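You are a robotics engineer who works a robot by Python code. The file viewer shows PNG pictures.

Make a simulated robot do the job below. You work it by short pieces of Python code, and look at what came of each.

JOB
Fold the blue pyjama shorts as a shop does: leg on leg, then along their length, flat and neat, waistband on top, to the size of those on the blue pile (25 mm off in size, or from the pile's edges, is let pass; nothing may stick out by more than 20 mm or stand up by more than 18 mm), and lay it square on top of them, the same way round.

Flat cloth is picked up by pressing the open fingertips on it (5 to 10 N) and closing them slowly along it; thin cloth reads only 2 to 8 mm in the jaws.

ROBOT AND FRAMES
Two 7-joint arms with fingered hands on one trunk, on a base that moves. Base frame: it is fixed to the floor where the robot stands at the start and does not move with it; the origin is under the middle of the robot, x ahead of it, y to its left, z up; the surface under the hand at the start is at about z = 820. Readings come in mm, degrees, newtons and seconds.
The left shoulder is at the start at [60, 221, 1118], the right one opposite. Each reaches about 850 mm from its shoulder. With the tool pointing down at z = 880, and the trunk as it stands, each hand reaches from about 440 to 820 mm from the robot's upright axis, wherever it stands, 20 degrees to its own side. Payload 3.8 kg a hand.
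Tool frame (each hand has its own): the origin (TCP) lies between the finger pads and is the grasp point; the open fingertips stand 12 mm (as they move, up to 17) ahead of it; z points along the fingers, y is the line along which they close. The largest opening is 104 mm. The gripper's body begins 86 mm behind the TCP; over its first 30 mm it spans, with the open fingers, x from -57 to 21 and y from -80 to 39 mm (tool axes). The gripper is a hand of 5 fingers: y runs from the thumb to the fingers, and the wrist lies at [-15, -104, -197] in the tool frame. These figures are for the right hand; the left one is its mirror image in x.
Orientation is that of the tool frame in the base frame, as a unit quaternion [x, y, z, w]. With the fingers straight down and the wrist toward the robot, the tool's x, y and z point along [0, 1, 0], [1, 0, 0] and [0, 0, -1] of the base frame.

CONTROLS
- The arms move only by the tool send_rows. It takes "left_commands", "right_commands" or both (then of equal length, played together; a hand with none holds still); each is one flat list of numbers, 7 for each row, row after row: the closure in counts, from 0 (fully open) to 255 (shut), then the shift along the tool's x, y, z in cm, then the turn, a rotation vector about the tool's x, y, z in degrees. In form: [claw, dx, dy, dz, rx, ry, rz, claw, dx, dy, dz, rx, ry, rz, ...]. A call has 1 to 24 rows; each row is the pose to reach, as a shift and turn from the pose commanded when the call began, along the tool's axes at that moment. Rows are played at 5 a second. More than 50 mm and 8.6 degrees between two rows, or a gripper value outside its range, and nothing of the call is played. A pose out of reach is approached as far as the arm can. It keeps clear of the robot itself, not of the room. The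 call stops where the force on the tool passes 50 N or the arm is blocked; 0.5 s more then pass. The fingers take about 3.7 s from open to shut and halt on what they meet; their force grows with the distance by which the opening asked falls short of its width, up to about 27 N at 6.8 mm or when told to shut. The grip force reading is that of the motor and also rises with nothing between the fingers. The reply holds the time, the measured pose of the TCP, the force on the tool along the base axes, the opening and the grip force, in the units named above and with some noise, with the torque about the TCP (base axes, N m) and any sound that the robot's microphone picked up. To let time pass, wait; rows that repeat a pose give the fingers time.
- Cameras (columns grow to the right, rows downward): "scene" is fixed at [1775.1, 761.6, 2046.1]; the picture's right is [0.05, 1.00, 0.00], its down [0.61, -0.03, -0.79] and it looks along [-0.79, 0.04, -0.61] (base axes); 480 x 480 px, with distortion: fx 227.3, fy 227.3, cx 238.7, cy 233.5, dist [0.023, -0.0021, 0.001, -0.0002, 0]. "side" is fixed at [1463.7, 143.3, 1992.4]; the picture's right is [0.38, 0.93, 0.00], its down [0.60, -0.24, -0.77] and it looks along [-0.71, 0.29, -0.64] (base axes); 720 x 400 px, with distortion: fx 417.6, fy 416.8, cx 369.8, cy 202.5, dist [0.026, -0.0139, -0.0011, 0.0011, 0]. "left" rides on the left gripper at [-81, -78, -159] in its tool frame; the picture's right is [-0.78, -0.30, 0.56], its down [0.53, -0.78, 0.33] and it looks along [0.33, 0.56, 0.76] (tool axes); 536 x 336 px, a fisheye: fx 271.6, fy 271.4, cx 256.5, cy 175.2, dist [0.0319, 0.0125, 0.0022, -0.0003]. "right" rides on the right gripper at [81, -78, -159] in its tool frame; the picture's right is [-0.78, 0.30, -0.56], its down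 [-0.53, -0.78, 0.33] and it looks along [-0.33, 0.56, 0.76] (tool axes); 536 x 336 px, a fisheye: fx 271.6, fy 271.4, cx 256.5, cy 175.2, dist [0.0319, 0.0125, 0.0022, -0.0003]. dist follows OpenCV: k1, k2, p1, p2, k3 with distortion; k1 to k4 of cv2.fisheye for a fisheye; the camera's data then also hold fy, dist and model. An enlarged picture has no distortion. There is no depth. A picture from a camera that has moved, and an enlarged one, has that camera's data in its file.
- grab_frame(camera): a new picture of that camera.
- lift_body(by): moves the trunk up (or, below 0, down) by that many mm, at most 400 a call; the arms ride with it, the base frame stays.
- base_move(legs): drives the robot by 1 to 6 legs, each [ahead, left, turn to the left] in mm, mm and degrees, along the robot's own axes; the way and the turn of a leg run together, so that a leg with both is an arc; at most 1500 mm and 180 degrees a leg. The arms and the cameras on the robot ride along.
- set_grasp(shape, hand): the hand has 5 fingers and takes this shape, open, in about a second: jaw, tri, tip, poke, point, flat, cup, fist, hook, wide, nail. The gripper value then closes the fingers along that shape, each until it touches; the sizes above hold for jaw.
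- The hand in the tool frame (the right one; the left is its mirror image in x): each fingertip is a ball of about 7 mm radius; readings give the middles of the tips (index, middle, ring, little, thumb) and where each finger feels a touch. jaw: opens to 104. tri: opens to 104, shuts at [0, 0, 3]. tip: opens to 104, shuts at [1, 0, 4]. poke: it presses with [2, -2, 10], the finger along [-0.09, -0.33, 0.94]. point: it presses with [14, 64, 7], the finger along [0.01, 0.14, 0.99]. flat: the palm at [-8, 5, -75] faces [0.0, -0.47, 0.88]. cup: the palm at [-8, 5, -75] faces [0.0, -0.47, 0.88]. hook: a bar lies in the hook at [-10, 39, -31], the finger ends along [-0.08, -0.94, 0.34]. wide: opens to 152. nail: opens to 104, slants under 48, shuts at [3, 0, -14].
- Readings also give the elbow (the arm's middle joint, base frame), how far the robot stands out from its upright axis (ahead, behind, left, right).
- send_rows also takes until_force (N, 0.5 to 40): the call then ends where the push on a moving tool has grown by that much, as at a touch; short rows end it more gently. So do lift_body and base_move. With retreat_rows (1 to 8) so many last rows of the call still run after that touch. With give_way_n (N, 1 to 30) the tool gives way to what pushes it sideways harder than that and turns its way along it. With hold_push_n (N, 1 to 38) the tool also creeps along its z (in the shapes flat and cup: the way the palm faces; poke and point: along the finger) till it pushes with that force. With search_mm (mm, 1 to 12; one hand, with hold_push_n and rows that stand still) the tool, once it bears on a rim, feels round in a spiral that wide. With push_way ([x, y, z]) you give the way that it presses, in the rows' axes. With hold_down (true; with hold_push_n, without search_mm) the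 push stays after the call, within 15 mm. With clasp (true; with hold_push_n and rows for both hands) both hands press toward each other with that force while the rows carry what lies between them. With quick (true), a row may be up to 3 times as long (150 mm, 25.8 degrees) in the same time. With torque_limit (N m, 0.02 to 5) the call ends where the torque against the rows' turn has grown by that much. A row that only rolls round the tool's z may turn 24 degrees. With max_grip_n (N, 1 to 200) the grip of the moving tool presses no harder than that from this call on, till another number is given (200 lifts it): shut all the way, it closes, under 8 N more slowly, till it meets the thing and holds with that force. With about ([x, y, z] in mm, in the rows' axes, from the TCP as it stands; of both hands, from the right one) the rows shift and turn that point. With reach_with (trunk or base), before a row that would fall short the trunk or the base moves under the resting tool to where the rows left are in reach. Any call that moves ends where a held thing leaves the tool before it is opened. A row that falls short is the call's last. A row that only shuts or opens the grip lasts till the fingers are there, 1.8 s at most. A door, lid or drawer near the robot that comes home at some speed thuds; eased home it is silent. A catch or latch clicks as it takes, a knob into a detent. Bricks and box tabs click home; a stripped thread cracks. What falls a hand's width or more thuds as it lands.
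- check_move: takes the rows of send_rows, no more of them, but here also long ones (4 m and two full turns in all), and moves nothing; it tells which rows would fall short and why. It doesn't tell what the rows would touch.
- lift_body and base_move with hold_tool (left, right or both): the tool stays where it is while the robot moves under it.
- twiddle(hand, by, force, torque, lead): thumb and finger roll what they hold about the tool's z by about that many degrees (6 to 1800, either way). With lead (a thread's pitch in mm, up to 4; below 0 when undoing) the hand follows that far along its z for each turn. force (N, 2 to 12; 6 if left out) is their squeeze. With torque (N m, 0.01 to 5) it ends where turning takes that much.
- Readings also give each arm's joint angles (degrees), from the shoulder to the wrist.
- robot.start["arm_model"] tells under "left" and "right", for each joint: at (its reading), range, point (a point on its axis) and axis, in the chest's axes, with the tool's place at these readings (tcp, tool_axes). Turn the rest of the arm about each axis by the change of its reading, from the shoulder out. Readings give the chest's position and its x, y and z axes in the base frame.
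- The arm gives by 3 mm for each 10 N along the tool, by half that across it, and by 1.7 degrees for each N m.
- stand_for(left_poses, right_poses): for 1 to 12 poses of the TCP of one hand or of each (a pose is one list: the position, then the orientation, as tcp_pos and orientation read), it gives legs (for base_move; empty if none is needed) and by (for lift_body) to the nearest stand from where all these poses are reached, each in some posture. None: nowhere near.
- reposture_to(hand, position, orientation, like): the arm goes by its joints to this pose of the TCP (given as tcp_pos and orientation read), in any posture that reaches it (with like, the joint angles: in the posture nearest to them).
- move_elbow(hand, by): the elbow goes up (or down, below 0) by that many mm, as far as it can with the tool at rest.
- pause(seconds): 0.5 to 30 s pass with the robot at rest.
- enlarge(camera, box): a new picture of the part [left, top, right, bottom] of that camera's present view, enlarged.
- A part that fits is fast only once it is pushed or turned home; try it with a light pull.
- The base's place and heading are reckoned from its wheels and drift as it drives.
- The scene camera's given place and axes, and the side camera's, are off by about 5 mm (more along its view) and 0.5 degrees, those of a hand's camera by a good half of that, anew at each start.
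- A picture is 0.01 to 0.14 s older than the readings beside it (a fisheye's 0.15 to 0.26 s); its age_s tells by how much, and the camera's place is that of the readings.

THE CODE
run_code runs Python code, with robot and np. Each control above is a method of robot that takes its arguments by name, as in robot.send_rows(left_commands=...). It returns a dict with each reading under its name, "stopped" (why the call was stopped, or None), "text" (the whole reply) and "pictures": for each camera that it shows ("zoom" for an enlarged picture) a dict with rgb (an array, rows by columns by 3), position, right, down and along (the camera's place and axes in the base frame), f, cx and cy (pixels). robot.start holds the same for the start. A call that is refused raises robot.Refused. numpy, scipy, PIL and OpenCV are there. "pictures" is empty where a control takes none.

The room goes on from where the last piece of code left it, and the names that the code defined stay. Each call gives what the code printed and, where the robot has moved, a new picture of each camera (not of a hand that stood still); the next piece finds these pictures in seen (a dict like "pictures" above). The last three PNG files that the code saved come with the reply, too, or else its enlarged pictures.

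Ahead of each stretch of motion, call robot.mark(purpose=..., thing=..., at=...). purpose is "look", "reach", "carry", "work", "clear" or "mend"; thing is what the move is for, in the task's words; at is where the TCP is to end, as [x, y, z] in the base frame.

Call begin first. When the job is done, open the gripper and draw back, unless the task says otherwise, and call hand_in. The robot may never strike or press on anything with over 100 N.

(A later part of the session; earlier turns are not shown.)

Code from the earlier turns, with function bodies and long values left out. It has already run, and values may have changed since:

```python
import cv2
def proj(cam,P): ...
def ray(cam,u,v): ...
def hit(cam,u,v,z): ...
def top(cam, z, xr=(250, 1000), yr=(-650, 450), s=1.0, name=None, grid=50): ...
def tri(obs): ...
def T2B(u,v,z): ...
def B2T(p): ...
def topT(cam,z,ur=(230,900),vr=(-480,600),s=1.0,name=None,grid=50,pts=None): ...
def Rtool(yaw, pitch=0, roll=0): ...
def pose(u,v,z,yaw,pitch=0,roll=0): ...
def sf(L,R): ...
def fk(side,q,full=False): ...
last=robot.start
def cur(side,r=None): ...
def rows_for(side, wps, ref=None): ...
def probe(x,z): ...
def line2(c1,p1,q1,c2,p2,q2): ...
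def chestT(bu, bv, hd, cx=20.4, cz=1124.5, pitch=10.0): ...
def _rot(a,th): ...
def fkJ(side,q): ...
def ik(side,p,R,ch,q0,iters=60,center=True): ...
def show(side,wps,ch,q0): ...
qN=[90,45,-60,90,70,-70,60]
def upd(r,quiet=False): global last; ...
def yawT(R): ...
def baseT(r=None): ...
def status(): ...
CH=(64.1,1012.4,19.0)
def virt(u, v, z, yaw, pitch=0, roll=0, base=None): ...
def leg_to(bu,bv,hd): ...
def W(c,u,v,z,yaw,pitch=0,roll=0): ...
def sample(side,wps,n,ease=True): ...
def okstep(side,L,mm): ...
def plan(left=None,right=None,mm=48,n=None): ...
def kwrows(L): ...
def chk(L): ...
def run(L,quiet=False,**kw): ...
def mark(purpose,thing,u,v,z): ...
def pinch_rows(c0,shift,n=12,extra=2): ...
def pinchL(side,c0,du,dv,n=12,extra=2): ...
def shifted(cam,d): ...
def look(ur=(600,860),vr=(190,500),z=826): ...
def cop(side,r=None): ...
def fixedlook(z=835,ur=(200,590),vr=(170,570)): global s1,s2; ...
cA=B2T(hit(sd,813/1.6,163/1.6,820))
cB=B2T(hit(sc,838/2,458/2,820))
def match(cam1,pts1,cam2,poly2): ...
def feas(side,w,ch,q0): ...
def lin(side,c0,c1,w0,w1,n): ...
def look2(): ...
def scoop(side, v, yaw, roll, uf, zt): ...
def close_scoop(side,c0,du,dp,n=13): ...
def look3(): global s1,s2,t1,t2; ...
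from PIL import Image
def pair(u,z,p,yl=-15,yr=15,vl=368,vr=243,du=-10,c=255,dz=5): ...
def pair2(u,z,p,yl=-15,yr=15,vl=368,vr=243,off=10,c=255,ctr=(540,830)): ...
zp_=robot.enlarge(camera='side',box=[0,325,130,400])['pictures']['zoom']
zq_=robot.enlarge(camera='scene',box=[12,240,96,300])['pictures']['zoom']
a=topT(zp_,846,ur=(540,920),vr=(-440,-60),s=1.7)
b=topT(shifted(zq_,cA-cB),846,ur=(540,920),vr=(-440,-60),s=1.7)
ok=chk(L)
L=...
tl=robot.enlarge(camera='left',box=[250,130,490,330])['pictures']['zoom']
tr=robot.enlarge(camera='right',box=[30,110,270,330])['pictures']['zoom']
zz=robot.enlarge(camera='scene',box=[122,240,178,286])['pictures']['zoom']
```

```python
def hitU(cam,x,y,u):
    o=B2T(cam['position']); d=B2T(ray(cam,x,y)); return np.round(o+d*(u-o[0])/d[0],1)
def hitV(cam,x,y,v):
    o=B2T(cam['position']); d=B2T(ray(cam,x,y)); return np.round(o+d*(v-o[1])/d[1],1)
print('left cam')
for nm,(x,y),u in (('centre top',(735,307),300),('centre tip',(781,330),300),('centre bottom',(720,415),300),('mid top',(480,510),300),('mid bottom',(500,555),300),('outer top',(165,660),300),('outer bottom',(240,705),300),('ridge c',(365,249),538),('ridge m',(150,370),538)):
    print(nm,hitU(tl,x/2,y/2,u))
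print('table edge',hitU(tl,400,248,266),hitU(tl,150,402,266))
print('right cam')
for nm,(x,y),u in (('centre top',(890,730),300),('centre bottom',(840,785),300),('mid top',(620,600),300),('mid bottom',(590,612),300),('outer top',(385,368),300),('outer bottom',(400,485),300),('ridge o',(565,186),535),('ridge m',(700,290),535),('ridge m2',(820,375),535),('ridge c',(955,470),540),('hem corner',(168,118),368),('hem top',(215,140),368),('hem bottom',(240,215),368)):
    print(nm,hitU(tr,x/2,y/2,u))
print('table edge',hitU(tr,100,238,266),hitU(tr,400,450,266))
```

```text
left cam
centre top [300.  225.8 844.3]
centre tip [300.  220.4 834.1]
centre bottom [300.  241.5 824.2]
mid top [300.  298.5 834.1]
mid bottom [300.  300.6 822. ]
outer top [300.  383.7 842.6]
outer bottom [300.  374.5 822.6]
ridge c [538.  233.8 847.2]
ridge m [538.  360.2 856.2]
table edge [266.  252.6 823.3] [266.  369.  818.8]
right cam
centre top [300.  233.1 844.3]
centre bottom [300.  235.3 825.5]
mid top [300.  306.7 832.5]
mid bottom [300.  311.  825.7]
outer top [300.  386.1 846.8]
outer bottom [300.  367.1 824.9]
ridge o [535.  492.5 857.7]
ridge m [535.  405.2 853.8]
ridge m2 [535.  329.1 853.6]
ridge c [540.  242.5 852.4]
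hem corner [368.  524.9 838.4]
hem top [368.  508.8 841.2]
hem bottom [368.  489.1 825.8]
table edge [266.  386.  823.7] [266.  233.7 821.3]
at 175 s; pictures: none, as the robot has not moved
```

```python
lg=leg_to(-140,325,1.5); print(lg)
mark('reach','blue pyjama shorts: cross fold',481,372,913)
r=robot.base_move(legs=[lg]); upd(r)
print(r['stands out'],r['trunk travel left (down, up)'])
```

```text
[197.21210252751476, -5.97489055114761, -0.6000000000000014]
t 177.6 stopped None base [-140.2  320.8    1.4] chest [46.1, 329.0, 1014.0] pitch 18.9
  left [478.4 366.3 913.9] yaw -12.5 zT [ 0.77 -0.17 -0.61] w 31.4 g 0.0 F [0.3, -0.4, 0.0] q [77, 44, -67, 126, -11, -62, 75] elb [152.0, 732.0, 890.0]
  right [474.3 241.2 917.8] yaw 17.7 zT [ 0.75  0.24 -0.62] w 30.7 g 0.1 F [0.2, -0.5, -0.3] q [110, 62, -99, 131, -9, -53, 97] elb [136.0, -137.0, 999.0]
[650.0, 370.0, 470.0, 530.0] [-100.0, 356.0]
at 178 s; pictures: scene, right, left, side
```

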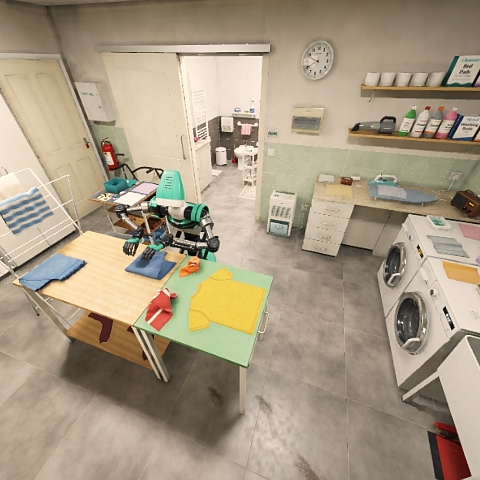

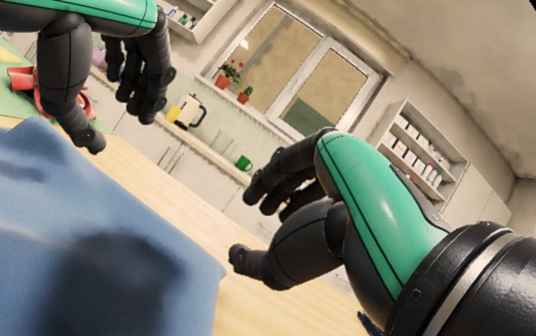

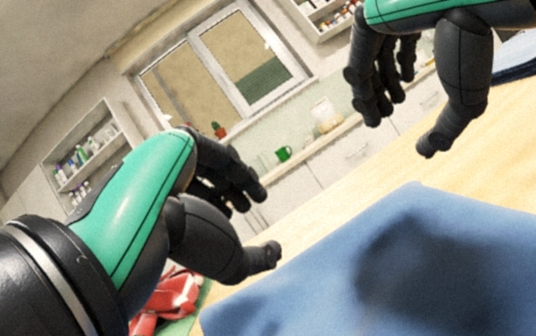

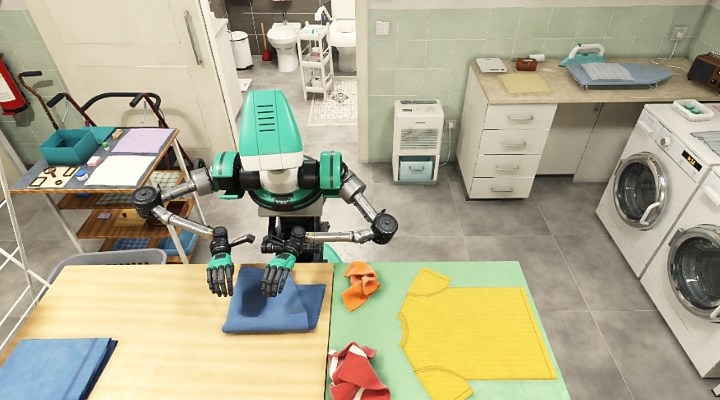

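```python
print(last['trunk travel left (down, up)'], last['stands out'])
def wrist(side,u,v,z,yaw,p,ro):
    R=Rtool(yaw,p,ro); x=-15 if side=='right' else 15
    return B2T(T2B(u,v,z)+R@np.array([x,-104,-197]))
def shoulder(side,B):
    cp,cr=chestT(*B,*CH); q,e,pts=ik(side,T2B(B[0]+500,B[1],900),Rtool(0,30,0),(cp,cr),qN,iters=1); return pts[1]
for B in ((-18,-65,-26),(-30,-70,-35),(-40,-70,-42)):
    print(B,'sh',np.round(shoulder('left',B)),np.round(shoulder('right',B)))
    for side,u in (('left',786),('right',618)):
        for p in (5,15,25):
            print(side,'p',p,[(y,ro,int(np.linalg.norm(wrist(side,u,-355,872,y,p,ro)-shoulder(side,B)))) for y in (-55,-70,-85) for ro in (0,10,20)])
```

```text
[-100.0, 356.0] [650.0, 370.0, 470.0, 530.0]
(-18, -65, -26) sh [ 170.   89. 1000.] [ -24. -308. 1000.]
left p 5 [(-55, 0, 654), (-55, 10, 641), (-55, 20, 630), (-70, 0, 675), (-70, 10, 653), (-70, 20, 632), (-85, 0, 701), (-85, 10, 672), (-85, 20, 644)]
left p 15 [(-55, 0, 625), (-55, 10, 611), (-55, 20, 600), (-70, 0, 650), (-70, 10, 627), (-70, 20, 607), (-85, 0, 683), (-85, 10, 654), (-85, 20, 626)]
left p 25 [(-55, 0, 600), (-55, 10, 586), (-55, 20, 576), (-70, 0, 630), (-70, 10, 607), (-70, 20, 587), (-85, 0, 670), (-85, 10, 640), (-85, 20, 612)]
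right p 5 [(-55, 0, 564), (-55, 10, 535), (-55, 20, 508), (-70, 0, 592), (-70, 10, 559), (-70, 20, 527), (-85, 0, 623), (-85, 10, 588), (-85, 20, 555)]
right p 15 [(-55, 0, 547), (-55, 10, 518), (-55, 20, 491), (-70, 0, 583), (-70, 10, 550), (-70, 20, 518), (-85, 0, 622), (-85, 10, 588), (-85, 20, 555)]
right p 25 [(-55, 0, 535), (-55, 10, 505), (-55, 20, 479), (-70, 0, 578), (-70, 10, 545), (-70, 20, 513), (-85, 0, 624), (-85, 10, 590), (-85, 20, 557)]
(-30, -70, -35) sh [ 180.   53. 1000.] [ -74. -309. 1000.]
left p 5 [(-55, 0, 628), (-55, 10, 614), (-55, 20, 601), (-70, 0, 649), (-70, 10, 626), (-70, 20, 604), (-85, 0, 676), (-85, 10, 647), (-85, 20, 618)]
left p 15 [(-55, 0, 599), (-55, 10, 584), (-55, 20, 572), (-70, 0, 625), (-70, 10, 602), (-70, 20, 580), (-85, 0, 660), (-85, 10, 629), (-85, 20, 601)]
left p 25 [(-55, 0, 575), (-55, 10, 559), (-55, 20, 548), (-70, 0, 606), (-70, 10, 582), (-70, 20, 560), (-85, 0, 647), (-85, 10, 616), (-85, 20, 588)]
right p 5 [(-55, 0, 614), (-55, 10, 585), (-55, 20, 557), (-70, 0, 641), (-70, 10, 608), (-70, 20, 577), (-85, 0, 672), (-85, 10, 638), (-85, 20, 605)]
right p 15 [(-55, 0, 597), (-55, 10, 568), (-55, 20, 541), (-70, 0, 633), (-70, 10, 600), (-70, 20, 568), (-85, 0, 672), (-85, 10, 638), (-85, 20, 605)]
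right p 25 [(-55, 0, 584), (-55, 10, 555), (-55, 20, 529), (-70, 0, 627), (-70, 10, 594), (-70, 20, 563), (-85, 0, 673), (-85, 10, 639), (-85, 20, 606)]
(-40, -70, -42) sh [ 184.   26. 1000.] [-112. -302. 1000.]
left p 5 [(-55, 0, 613), (-55, 10, 597), (-55, 20, 583), (-70, 0, 635), (-70, 10, 611), (-70, 20, 588), (-85, 0, 662), (-85, 10, 632), (-85, 20, 603)]
left p 15 [(-55, 0, 584), (-55, 10, 568), (-55, 20, 555), (-70, 0, 612), (-70, 10, 587), (-70, 20, 564), (-85, 0, 647), (-85, 10, 616), (-85, 20, 587)]
left p 25 [(-55, 0, 561), (-55, 10, 544), (-55, 20, 531), (-70, 0, 594), (-70, 10, 568), (-70, 20, 546), (-85, 0, 635), (-85, 10, 604), (-85, 20, 574)]
right p 5 [(-55, 0, 652), (-55, 10, 623), (-55, 20, 596), (-70, 0, 679), (-70, 10, 646), (-70, 20, 615), (-85, 0, 710), (-85, 10, 676), (-85, 20, 642)]
right p 15 [(-55, 0, 635), (-55, 10, 606), (-55, 20, 579), (-70, 0, 670), (-70, 10, 637), (-70, 20, 606), (-85, 0, 709), (-85, 10, 675), (-85, 20, 642)]
right p 25 [(-55, 0, 622), (-55, 10, 593), (-55, 20, 567), (-70, 0, 664), (-70, 10, 631), (-70, 20, 600), (-85, 0, 710), (-85, 10, 676), (-85, 20, 643)]
at 178 s; pictures: none, as the robot has not moved
```

```python
L=plan(left=[W(160,515,395,915,-7,22,-3),W(138,542,424,884,0,-5,-6)],right=[W(160,513,248,920,14,22,4),W(138,543,256,889,11,-5,7)])
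if chk(L):
    mark('reach','blue pyjama shorts: cross fold',542,424,884)
    run(L)
    hl=robot.grab_frame(camera='left')['pictures']['left']; hr=robot.grab_frame(camera='right')['pictures']['right']
    s2=robot.enlarge(camera='side',box=[215,255,345,345])['pictures']['zoom']
    ims=[topT(c,z,ur=(420,620),vr=(170,570),s=1.6) for c,z in ((hl,836),(hr,840),(s2,836))]
    Image.fromarray(np.vstack(ims)).save('a.png')
```

```text
9 rows: every row is in reach
t 179.8 stopped None base [-140.   320.8    1.4] chest [47.3, 328.5, 1014.1] pitch 18.9
  left [542.4 423.9 882.8] yaw 0.1 zT [-0.09 -0.11 -0.99] w 47.7 g 0.0 F [0.3, -0.1, -0.2] q [98, 27, -59, 80, 56, -86, 45] elb [224.0, 660.0, 965.0]
  right [543.8 256.  888.5] yaw 11.1 zT [-0.11  0.11 -0.99] w 46.9 g 0.1 F [-0.2, -0.2, -0.2] q [124, 32, -98, 79, 88, -64, 42] elb [224.0, -22.0, 1067.0]
at 180 s; pictures: scene, right, left, side, a.png
```

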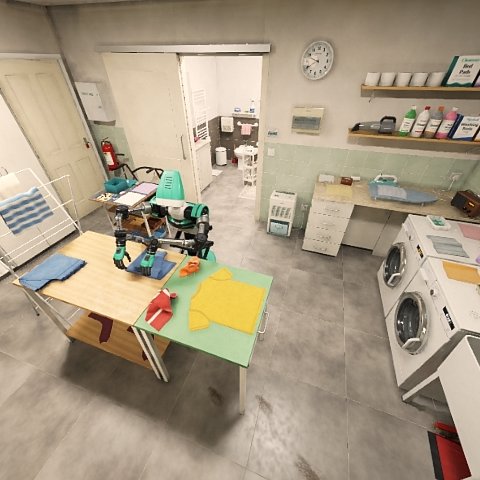

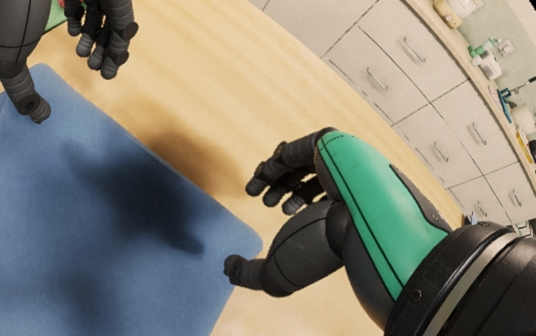

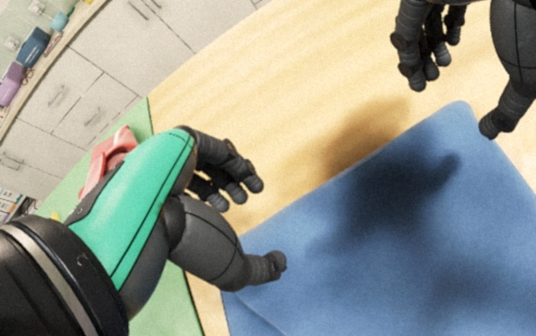

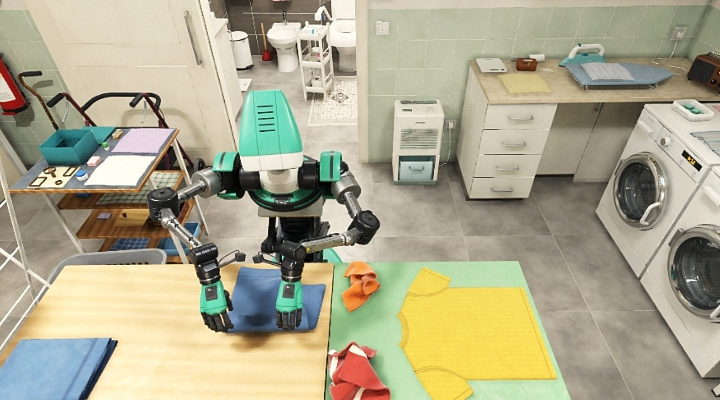

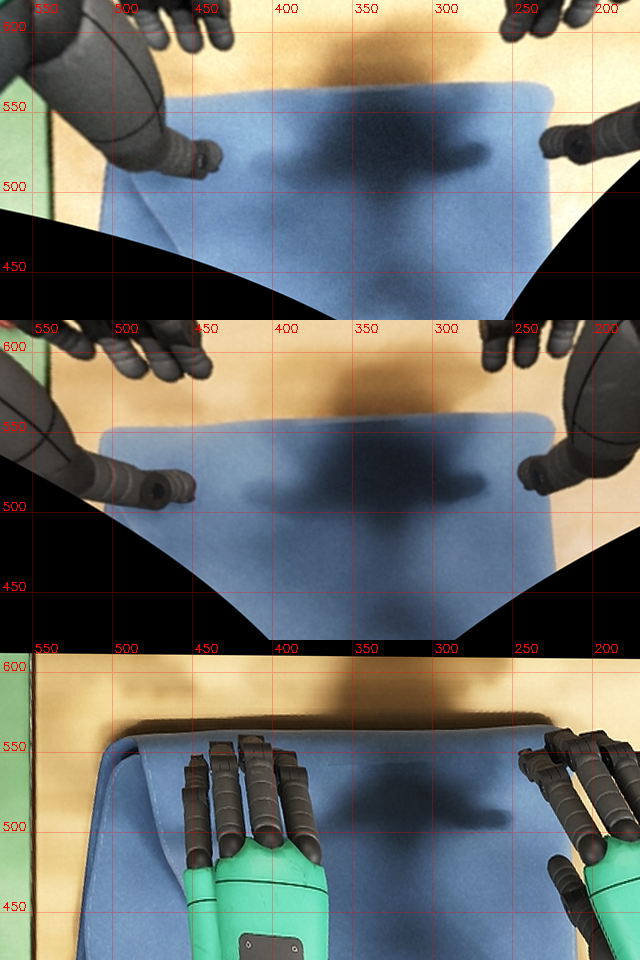

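```python
L=plan(left=[W(138,543,430,860,0,-5,-6),W(138,543,431,842,0,-5,-6)],right=[W(138,543,263,865,11,-5,7),W(138,543,264,847,11,-5,7)],n=4)
if chk(L):
    mark('reach','blue pyjama shorts: cross fold',543,431,832)
    run(L,quiet=True)
    L={s:[(138,)+cur(s)]*6 for s in ('left','right')}
    r=run(L,hold_push_n=5); print(r['text'][:1500])
    look2()
```

```text
4 rows: every row is in reach
t 182.8 stopped None base [-140.   320.8    1.5] chest [46.4, 328.7, 1014.7] pitch 18.8
  left [542.3 430.6 833. ] yaw 0.1 zT [-0.09 -0.1  -0.99] w 48.3 g 0.0 F [0.2, 0.3, 2.0] q [93, 29, -60, 82, 53, -82, 46] elb [215.0, 669.0, 941.0]
  right [541.9 265.  836.8] yaw 11.0 zT [-0.11  0.1  -0.99] w 47.6 g 0.1 F [0.3, -1.0, 3.9] q [121, 32, -101, 81, 84, -59, 46] elb [229.0, -18.0, 1051.0]
clock: 182.8
left_tcp_pos: [662.4, 201.9, 833.0]
left_orientation: [0.823, 0.564, -0.068, -0.007]
left_ft_force: [0.2, 0.3, 2.0]
left_mean force: [0.22, -0.03, 0.89]
left_moment: [0.03, 0.11, -0.01]
left_width: 48.3
left_grasp_force: 0.0
left_shape: jaw
left_fingertips: [[-6.4, 30.8, 4.0], [11.9, 31.8, 3.9], [28.6, 31.5, 0.5], [43.4, 33.4, -12.1], [0.0, -32.5, 3.0]]
left_joint angles: [92.6, 28.7, -60.5, 81.9, 53.3, -81.9, 45.8]
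left_elbow: [445.1, 543.9, 941.0]
right_tcp_pos: [601.3, 48.0, 836.8]
right_orientation: [0.769, 0.636, 0.017, -0.072]
right_ft_force: [0.3, -1.0, 3.9]
right_mean force: [0.05, -0.44, 0.99]
right_moment: [0.05, 0.1, 0.03]
right_width: 47.6
right_grasp_force: 0.1
right_shape: jaw
right_fingertips: [[6.4, 31.5, 3.3], [-11.4, 31.3, 4.5], [-28.2, 31.0, 0.1], [-41.9, 33.8, -12.1], [0.4, -30.8, 2.6]]
right_joint angles: [120.7, 31.5, -100.9, 80.7, 83.5, -58.9, 46.2]
right_elbow: [206.0, -101.0, 1050.9]
left joints allow a turn about the tool's z of: [90.0, -80.0]
right joints allow a turn about the tool's z of: [90.0, -80.0]
trunk travel left (down, up): [-100.0, 356.0]
robot x, y, heading: [-12.7, 349.8, -20.0]
stands out: [760.0, 370.0, 420.0, 420.0]
chest position: [46.4, 328.7, 1014.7]
chest axes: [[0.8885, -0.326, -0.323], [0.3445, 0.9388, 0.0], [0.3033, -0.1113, 0.9464]]
at 183 s; pictures: scene, right, left, side, b.png, c.png
```

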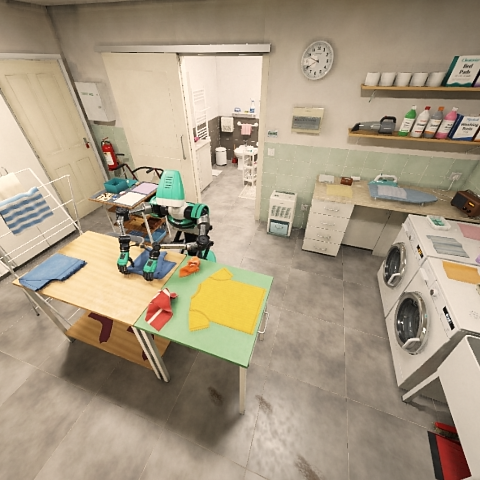

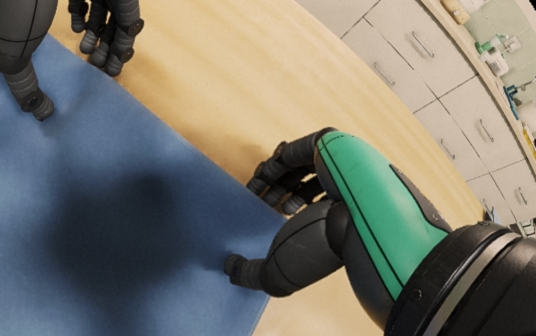

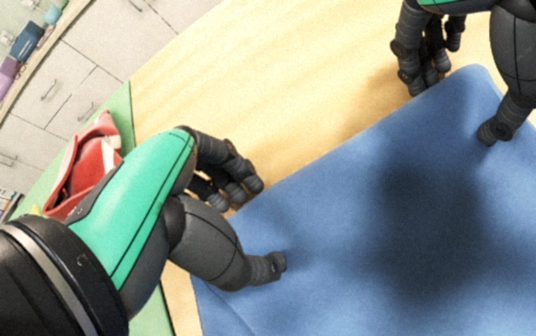

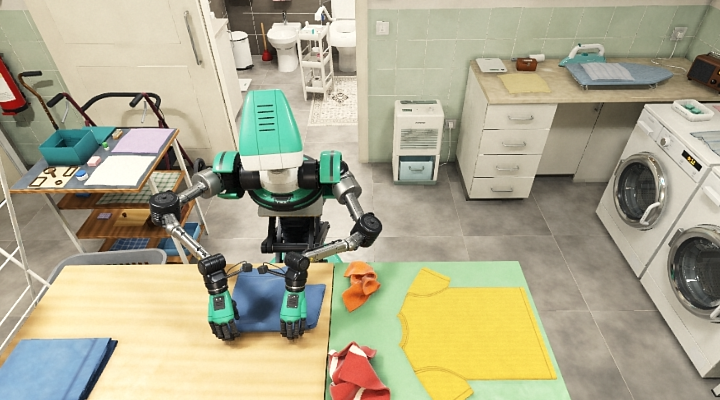

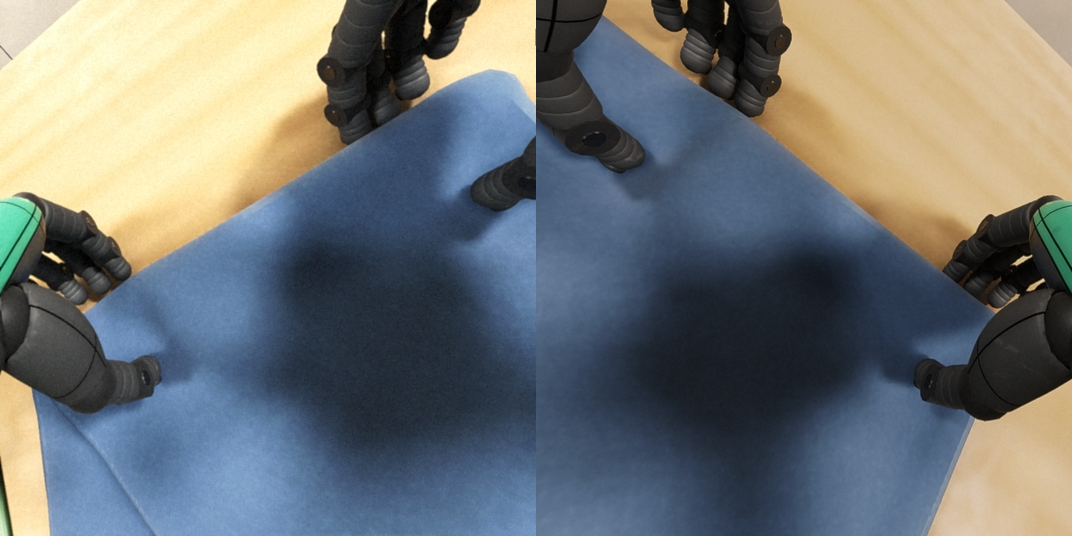

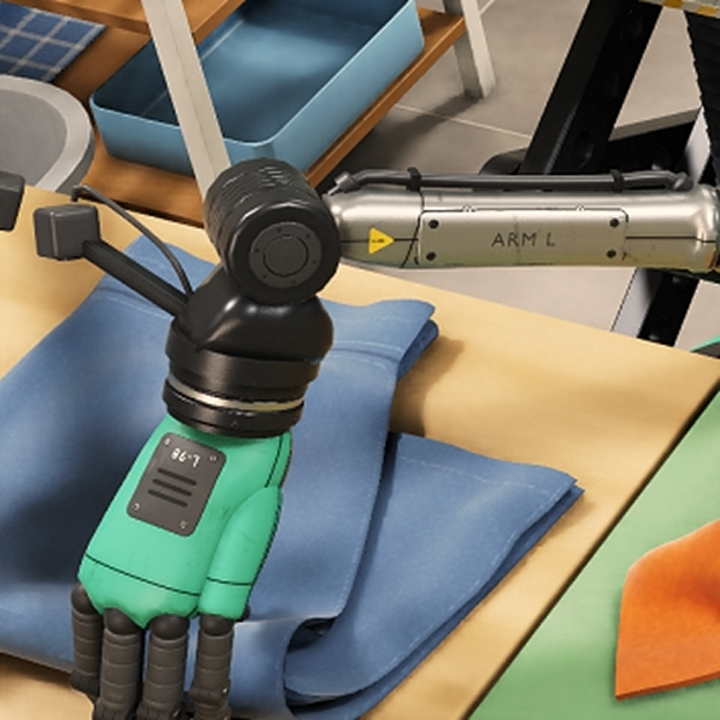

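```python
L={s:close_scoop(s,138,-3,8) for s in ('left','right')}
mark('reach','blue pyjama shorts: cross fold',540,431,832)
r=run(L,hold_push_n=5)
print(r['left_fingertips'],r['right_fingertips']); print([l for l in r['text'].split('\n') if 'touch' in l])
look2()
```

```text
t 186.5 stopped None base [-140.   320.8    1.4] chest [46.2, 328.6, 1014.6] pitch 18.8
  left [540.1 429.5 833.9] yaw -0.7 zT [-0.22 -0.1  -0.97] w 10.1 g 27.3 F [1.4, -0.9, 4.2] q [95, 24, -60, 73, 58, -87, 41] elb [225.0, 649.0, 950.0]
  right [539.8 264.5 837.5] yaw 11.5 zT [-0.24  0.08 -0.97] w 9.4 g 26.3 F [0.7, -1.4, 4.7] q [120, 27, -99, 72, 91, -66, 39] elb [238.0, 2.0, 1048.0]
[[-4.2, 13.5, 4.2], [10.4, 12.5, 3.3], [27.8, 9.0, 0.9], [42.8, 8.8, -11.4], [-2.7, -4.7, 0.7]] [[9.1, 11.9, 4.4], [-10.0, 11.0, 2.8], [-28.6, 9.0, 0.9], [-42.9, 8.6, -11.9], [3.8, -6.3, -0.2]]
[]
at 186 s; pictures: scene, right, left, side, b.png, c.png
```

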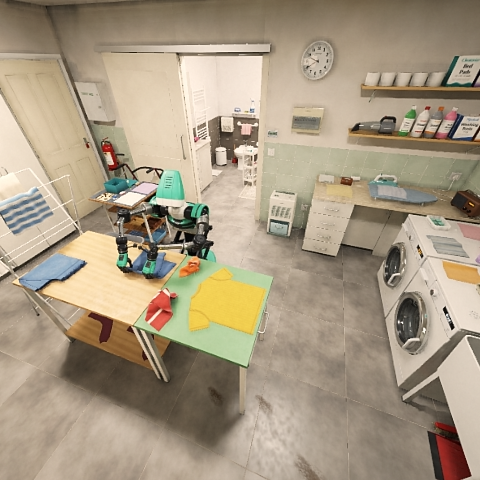

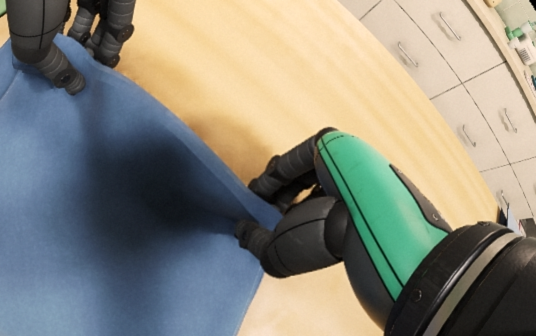

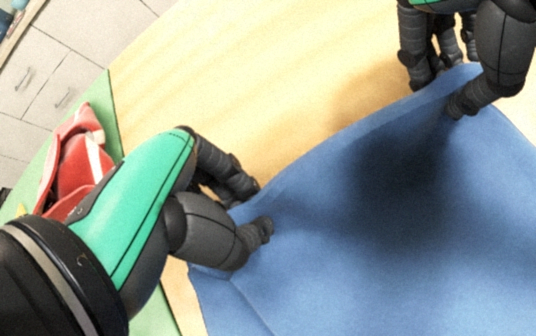

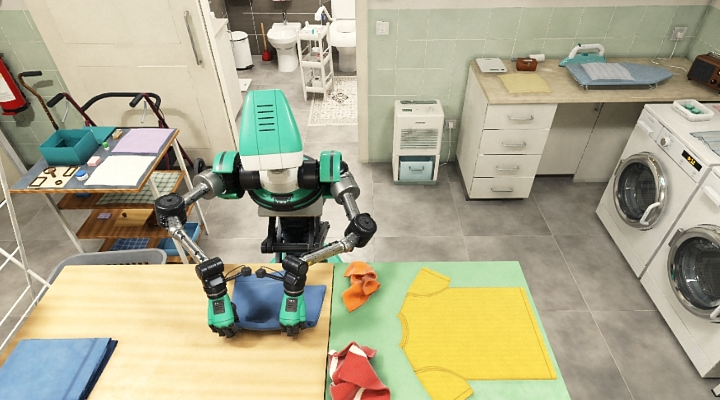

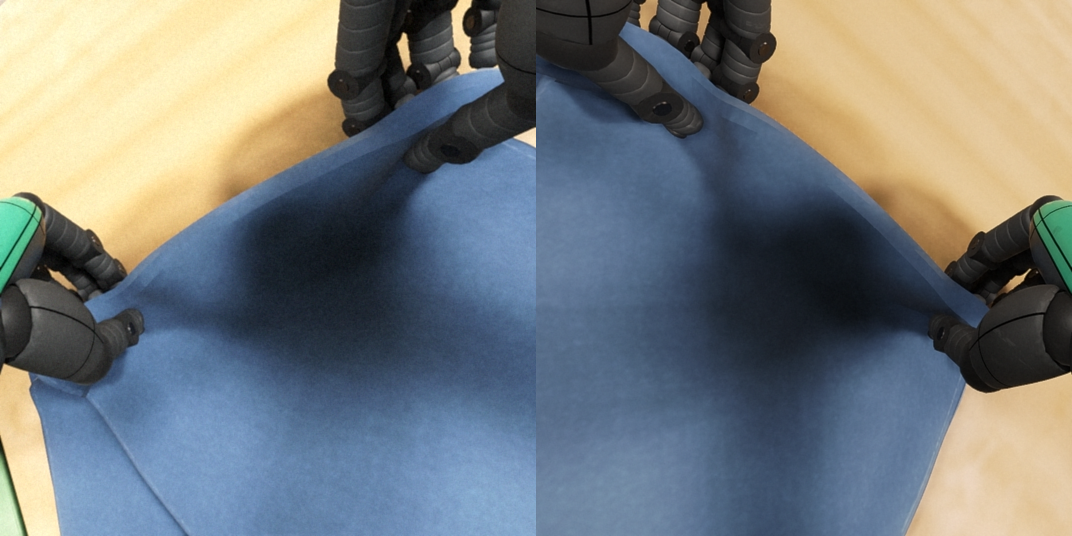

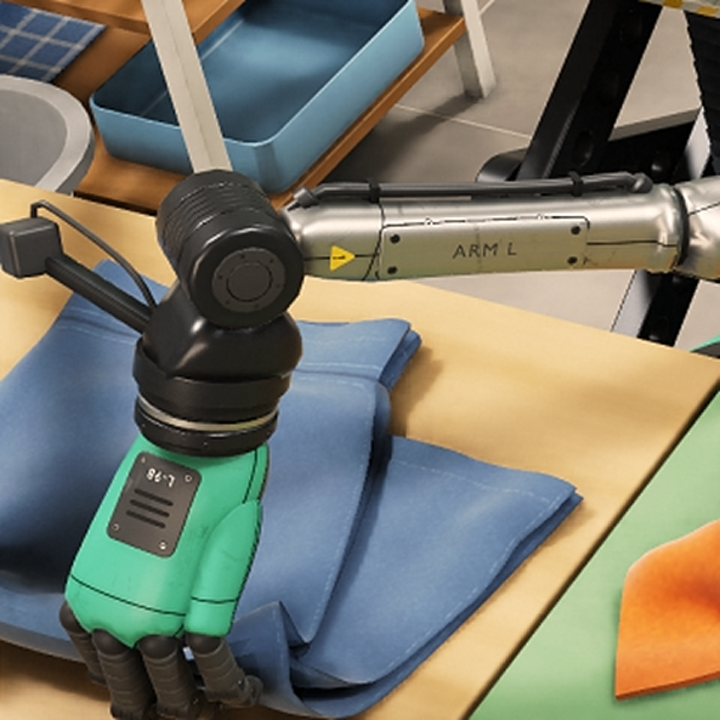

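```python
L=plan(left=[W(255,536,430,880,0,-8,-6),W(255,515,432,1000,-2,3,-6),W(255,500,440,1115,-6,14,-6)],right=[W(255,536,264.5,884,11,-8,7),W(255,510,266,1004,9,3,7),W(255,480,275,1119,5,14,7)],mm=24)
if chk(L):
    mark('carry','blue pyjama shorts',500,440,1115)
    r=run(L)
    za=robot.enlarge(camera='scene',box=[105,205,195,290])['pictures']['zoom']; zb=robot.enlarge(camera='side',box=[170,190,370,340])['pictures']['zoom']
    Image.fromarray(cv2.resize(za['rgb'],None,fx=2,fy=2,interpolation=cv2.INTER_CUBIC)).save('a.png')
    Image.fromarray(cv2.resize(zb['rgb'],None,fx=1.6,fy=1.6,interpolation=cv2.INTER_CUBIC)).save('b.png')
```

```text
15 rows: every row is in reach
t 190.6 stopped None base [-140.   320.8    1.5] chest [47.4, 328.6, 1014.2] pitch 18.9
  left [ 500.9  442.1 1111.9] yaw -6.1 zT [ 0.22 -0.13 -0.97] w 2.4 g 26.9 F [0.3, -0.6, -1.6] q [114, 30, -48, 88, 59, -94, 39] elb [214.0, 678.0, 1044.0]
  right [ 480.4  275.2 1116. ] yaw 5.4 zT [ 0.22  0.14 -0.97] w 6.0 g 26.6 F [-0.1, -0.2, -1.6] q [145, 35, -89, 90, 83, -76, 57] elb [176.0, -35.0, 1153.0]
at 191 s; pictures: scene, right, left, side, a.png, b.png
```

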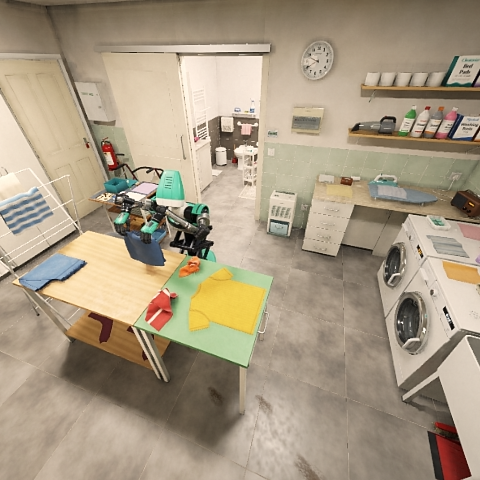

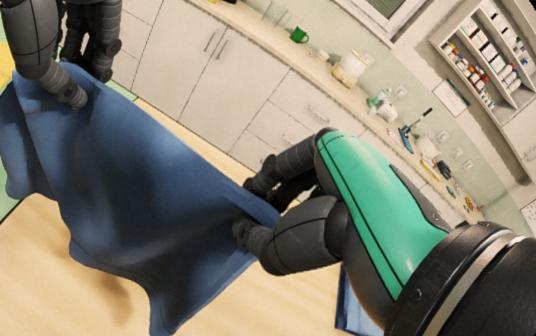

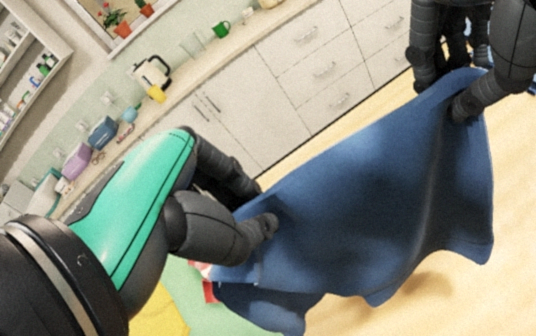

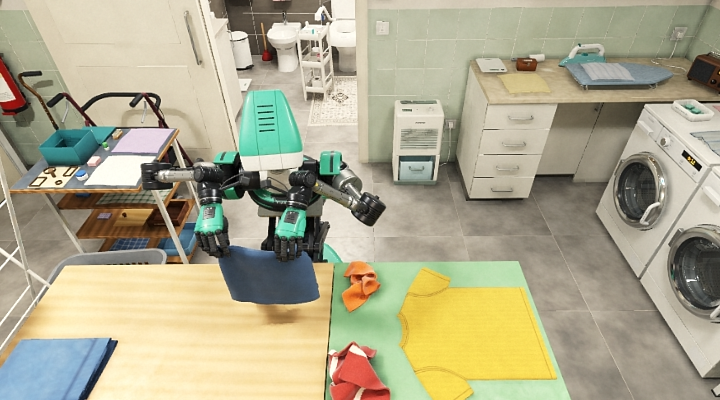

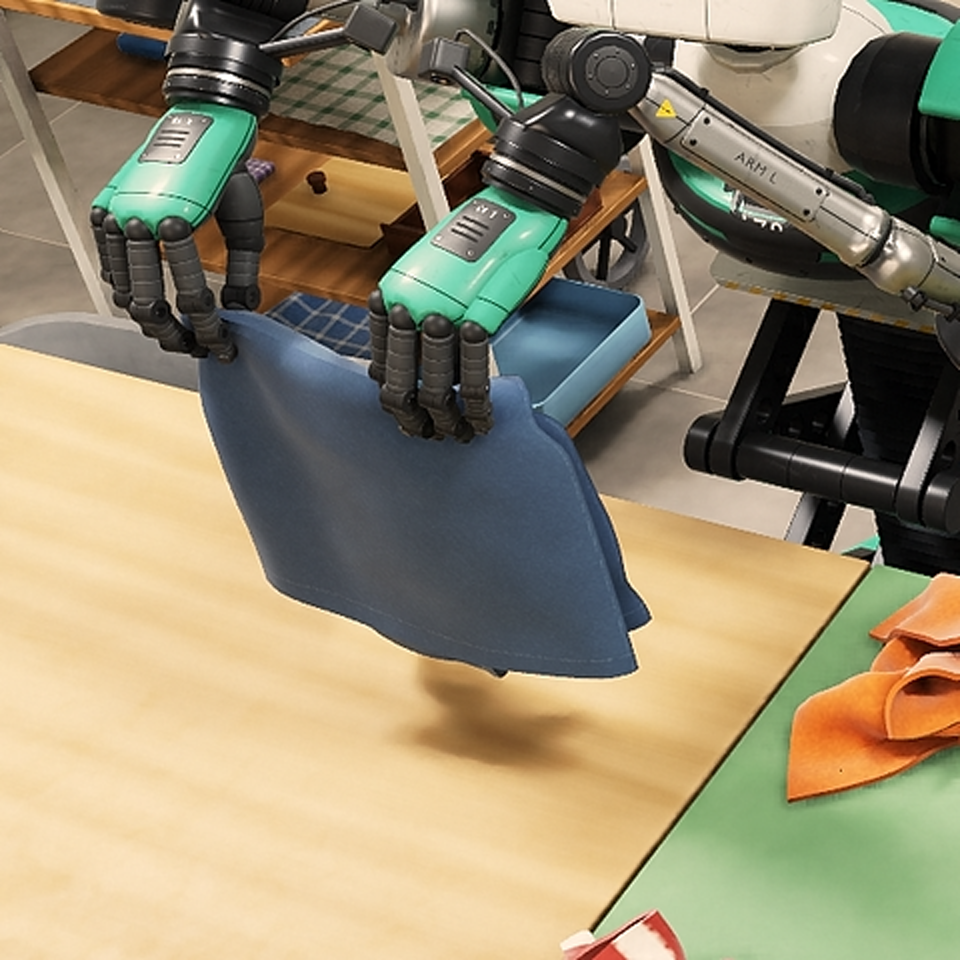

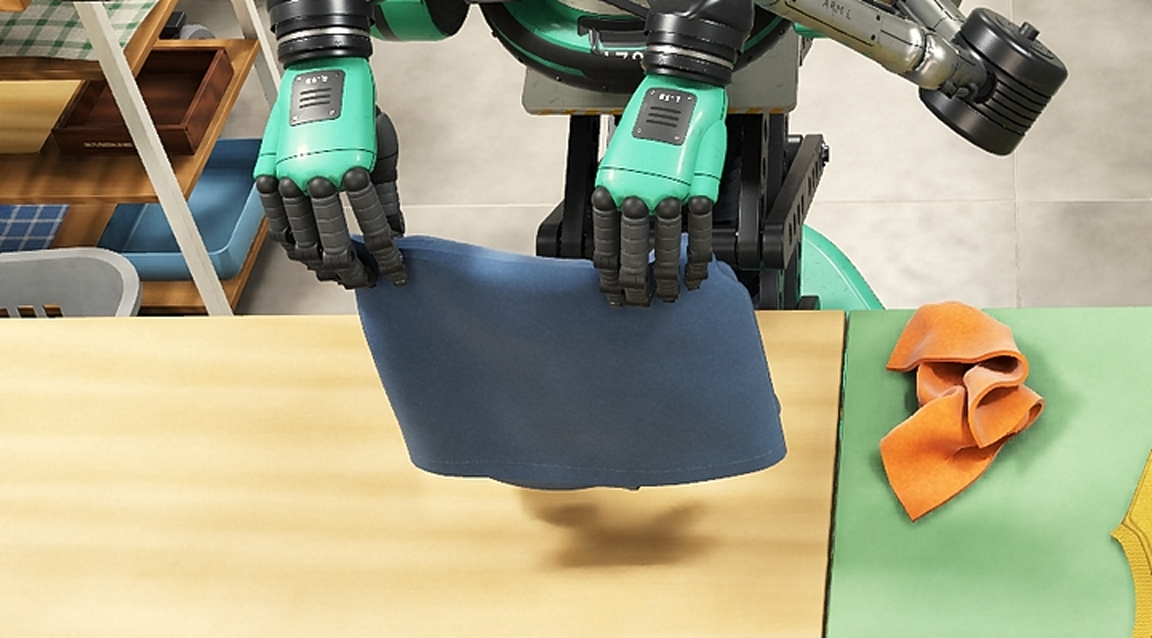

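```python
tl=robot.enlarge(camera='left',box=[170,20,520,336])['pictures']['zoom']
tr=robot.enlarge(camera='right',box=[0,30,310,336])['pictures']['zoom']
def gam(im,g=0.6): return (255*(im/255.)**g).astype(np.uint8)
Image.fromarray(cv2.resize(gam(tl['rgb']),None,fx=2,fy=2,interpolation=cv2.INTER_CUBIC)).save('a.png')
Image.fromarray(cv2.resize(gam(tr['rgb']),None,fx=2,fy=2,interpolation=cv2.INTER_CUBIC)).save('b.png')
zc=robot.enlarge(camera='scene',box=[138,232,174,272])['pictures']['zoom']
Image.fromarray(cv2.resize(gam(zc['rgb'],.7),None,fx=2,fy=2,interpolation=cv2.INTER_CUBIC)).save('c.png')
print(last['left_fingertips'],last['right_fingertips'])
print(last['text'][-1200:])
```

```text
[[-3.9, 13.0, 5.3], [12.1, 9.1, 3.2], [28.0, 3.7, 1.5], [43.1, 4.7, -12.2], [-5.4, -4.0, 0.8]] [[9.0, 12.4, 4.9], [-10.9, 10.9, 4.3], [-28.5, 6.6, 0.7], [-42.9, 6.6, -11.9], [4.4, -5.5, 0.5]]
 1111.9]
left_orientation: [0.851, 0.508, 0.015, 0.13]
left_ft_force: [0.3, -0.6, -1.6]
left_moment: [0.05, 0.01, 0.0]
left_width: 2.4
left_grasp_force: 26.9
left_shape: jaw
left_fingertips: [[-3.9, 13.0, 5.3], [12.1, 9.1, 3.2], [28.0, 3.7, 1.5], [43.1, 4.7, -12.2], [-5.4, -4.0, 0.8]]
left_joint angles: [113.8, 29.9, -47.6, 87.5, 58.9, -93.8, 39.1]
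left_elbow: [447.0, 552.1, 1043.8]
right_tcp_pos: [547.8, 80.0, 1116.0]
right_orientation: [0.788, 0.602, 0.118, 0.058]
right_ft_force: [-0.1, -0.2, -1.6]
right_moment: [0.0, -0.02, 0.03]
right_width: 6.0
right_grasp_force: 26.6
right_shape: jaw
right_fingertips: [[9.0, 12.4, 4.9], [-10.9, 10.9, 4.3], [-28.5, 6.6, 0.7], [-42.9, 6.6, -11.9], [4.4, -5.5, 0.5]]
right_joint angles: [145.1, 34.9, -89.3, 90.5, 83.2, -75.6, 56.9]
right_elbow: [151.0, -96.9, 1153.0]
left joints allow a turn about the tool's z of: [100.0, -100.0]
right joints allow a turn about the tool's z of: [100.0, -110.0]
trunk travel left (down, up): [-100.0, 356.0]
robot x, y, heading: [-12.7, 349.8, -20.0]
stands out: [690.0, 370.0, 430.0, 430.0]
chest position: [47.4, 328.6, 1014.2]
chest axes: [[0.888, -0.3258, -0.3246], [0.3445, 0.9388, 0.0], [0.3048, -0.1118, 0.9458]]
at 192 s; pictures: a.png, b.png, c.png
```

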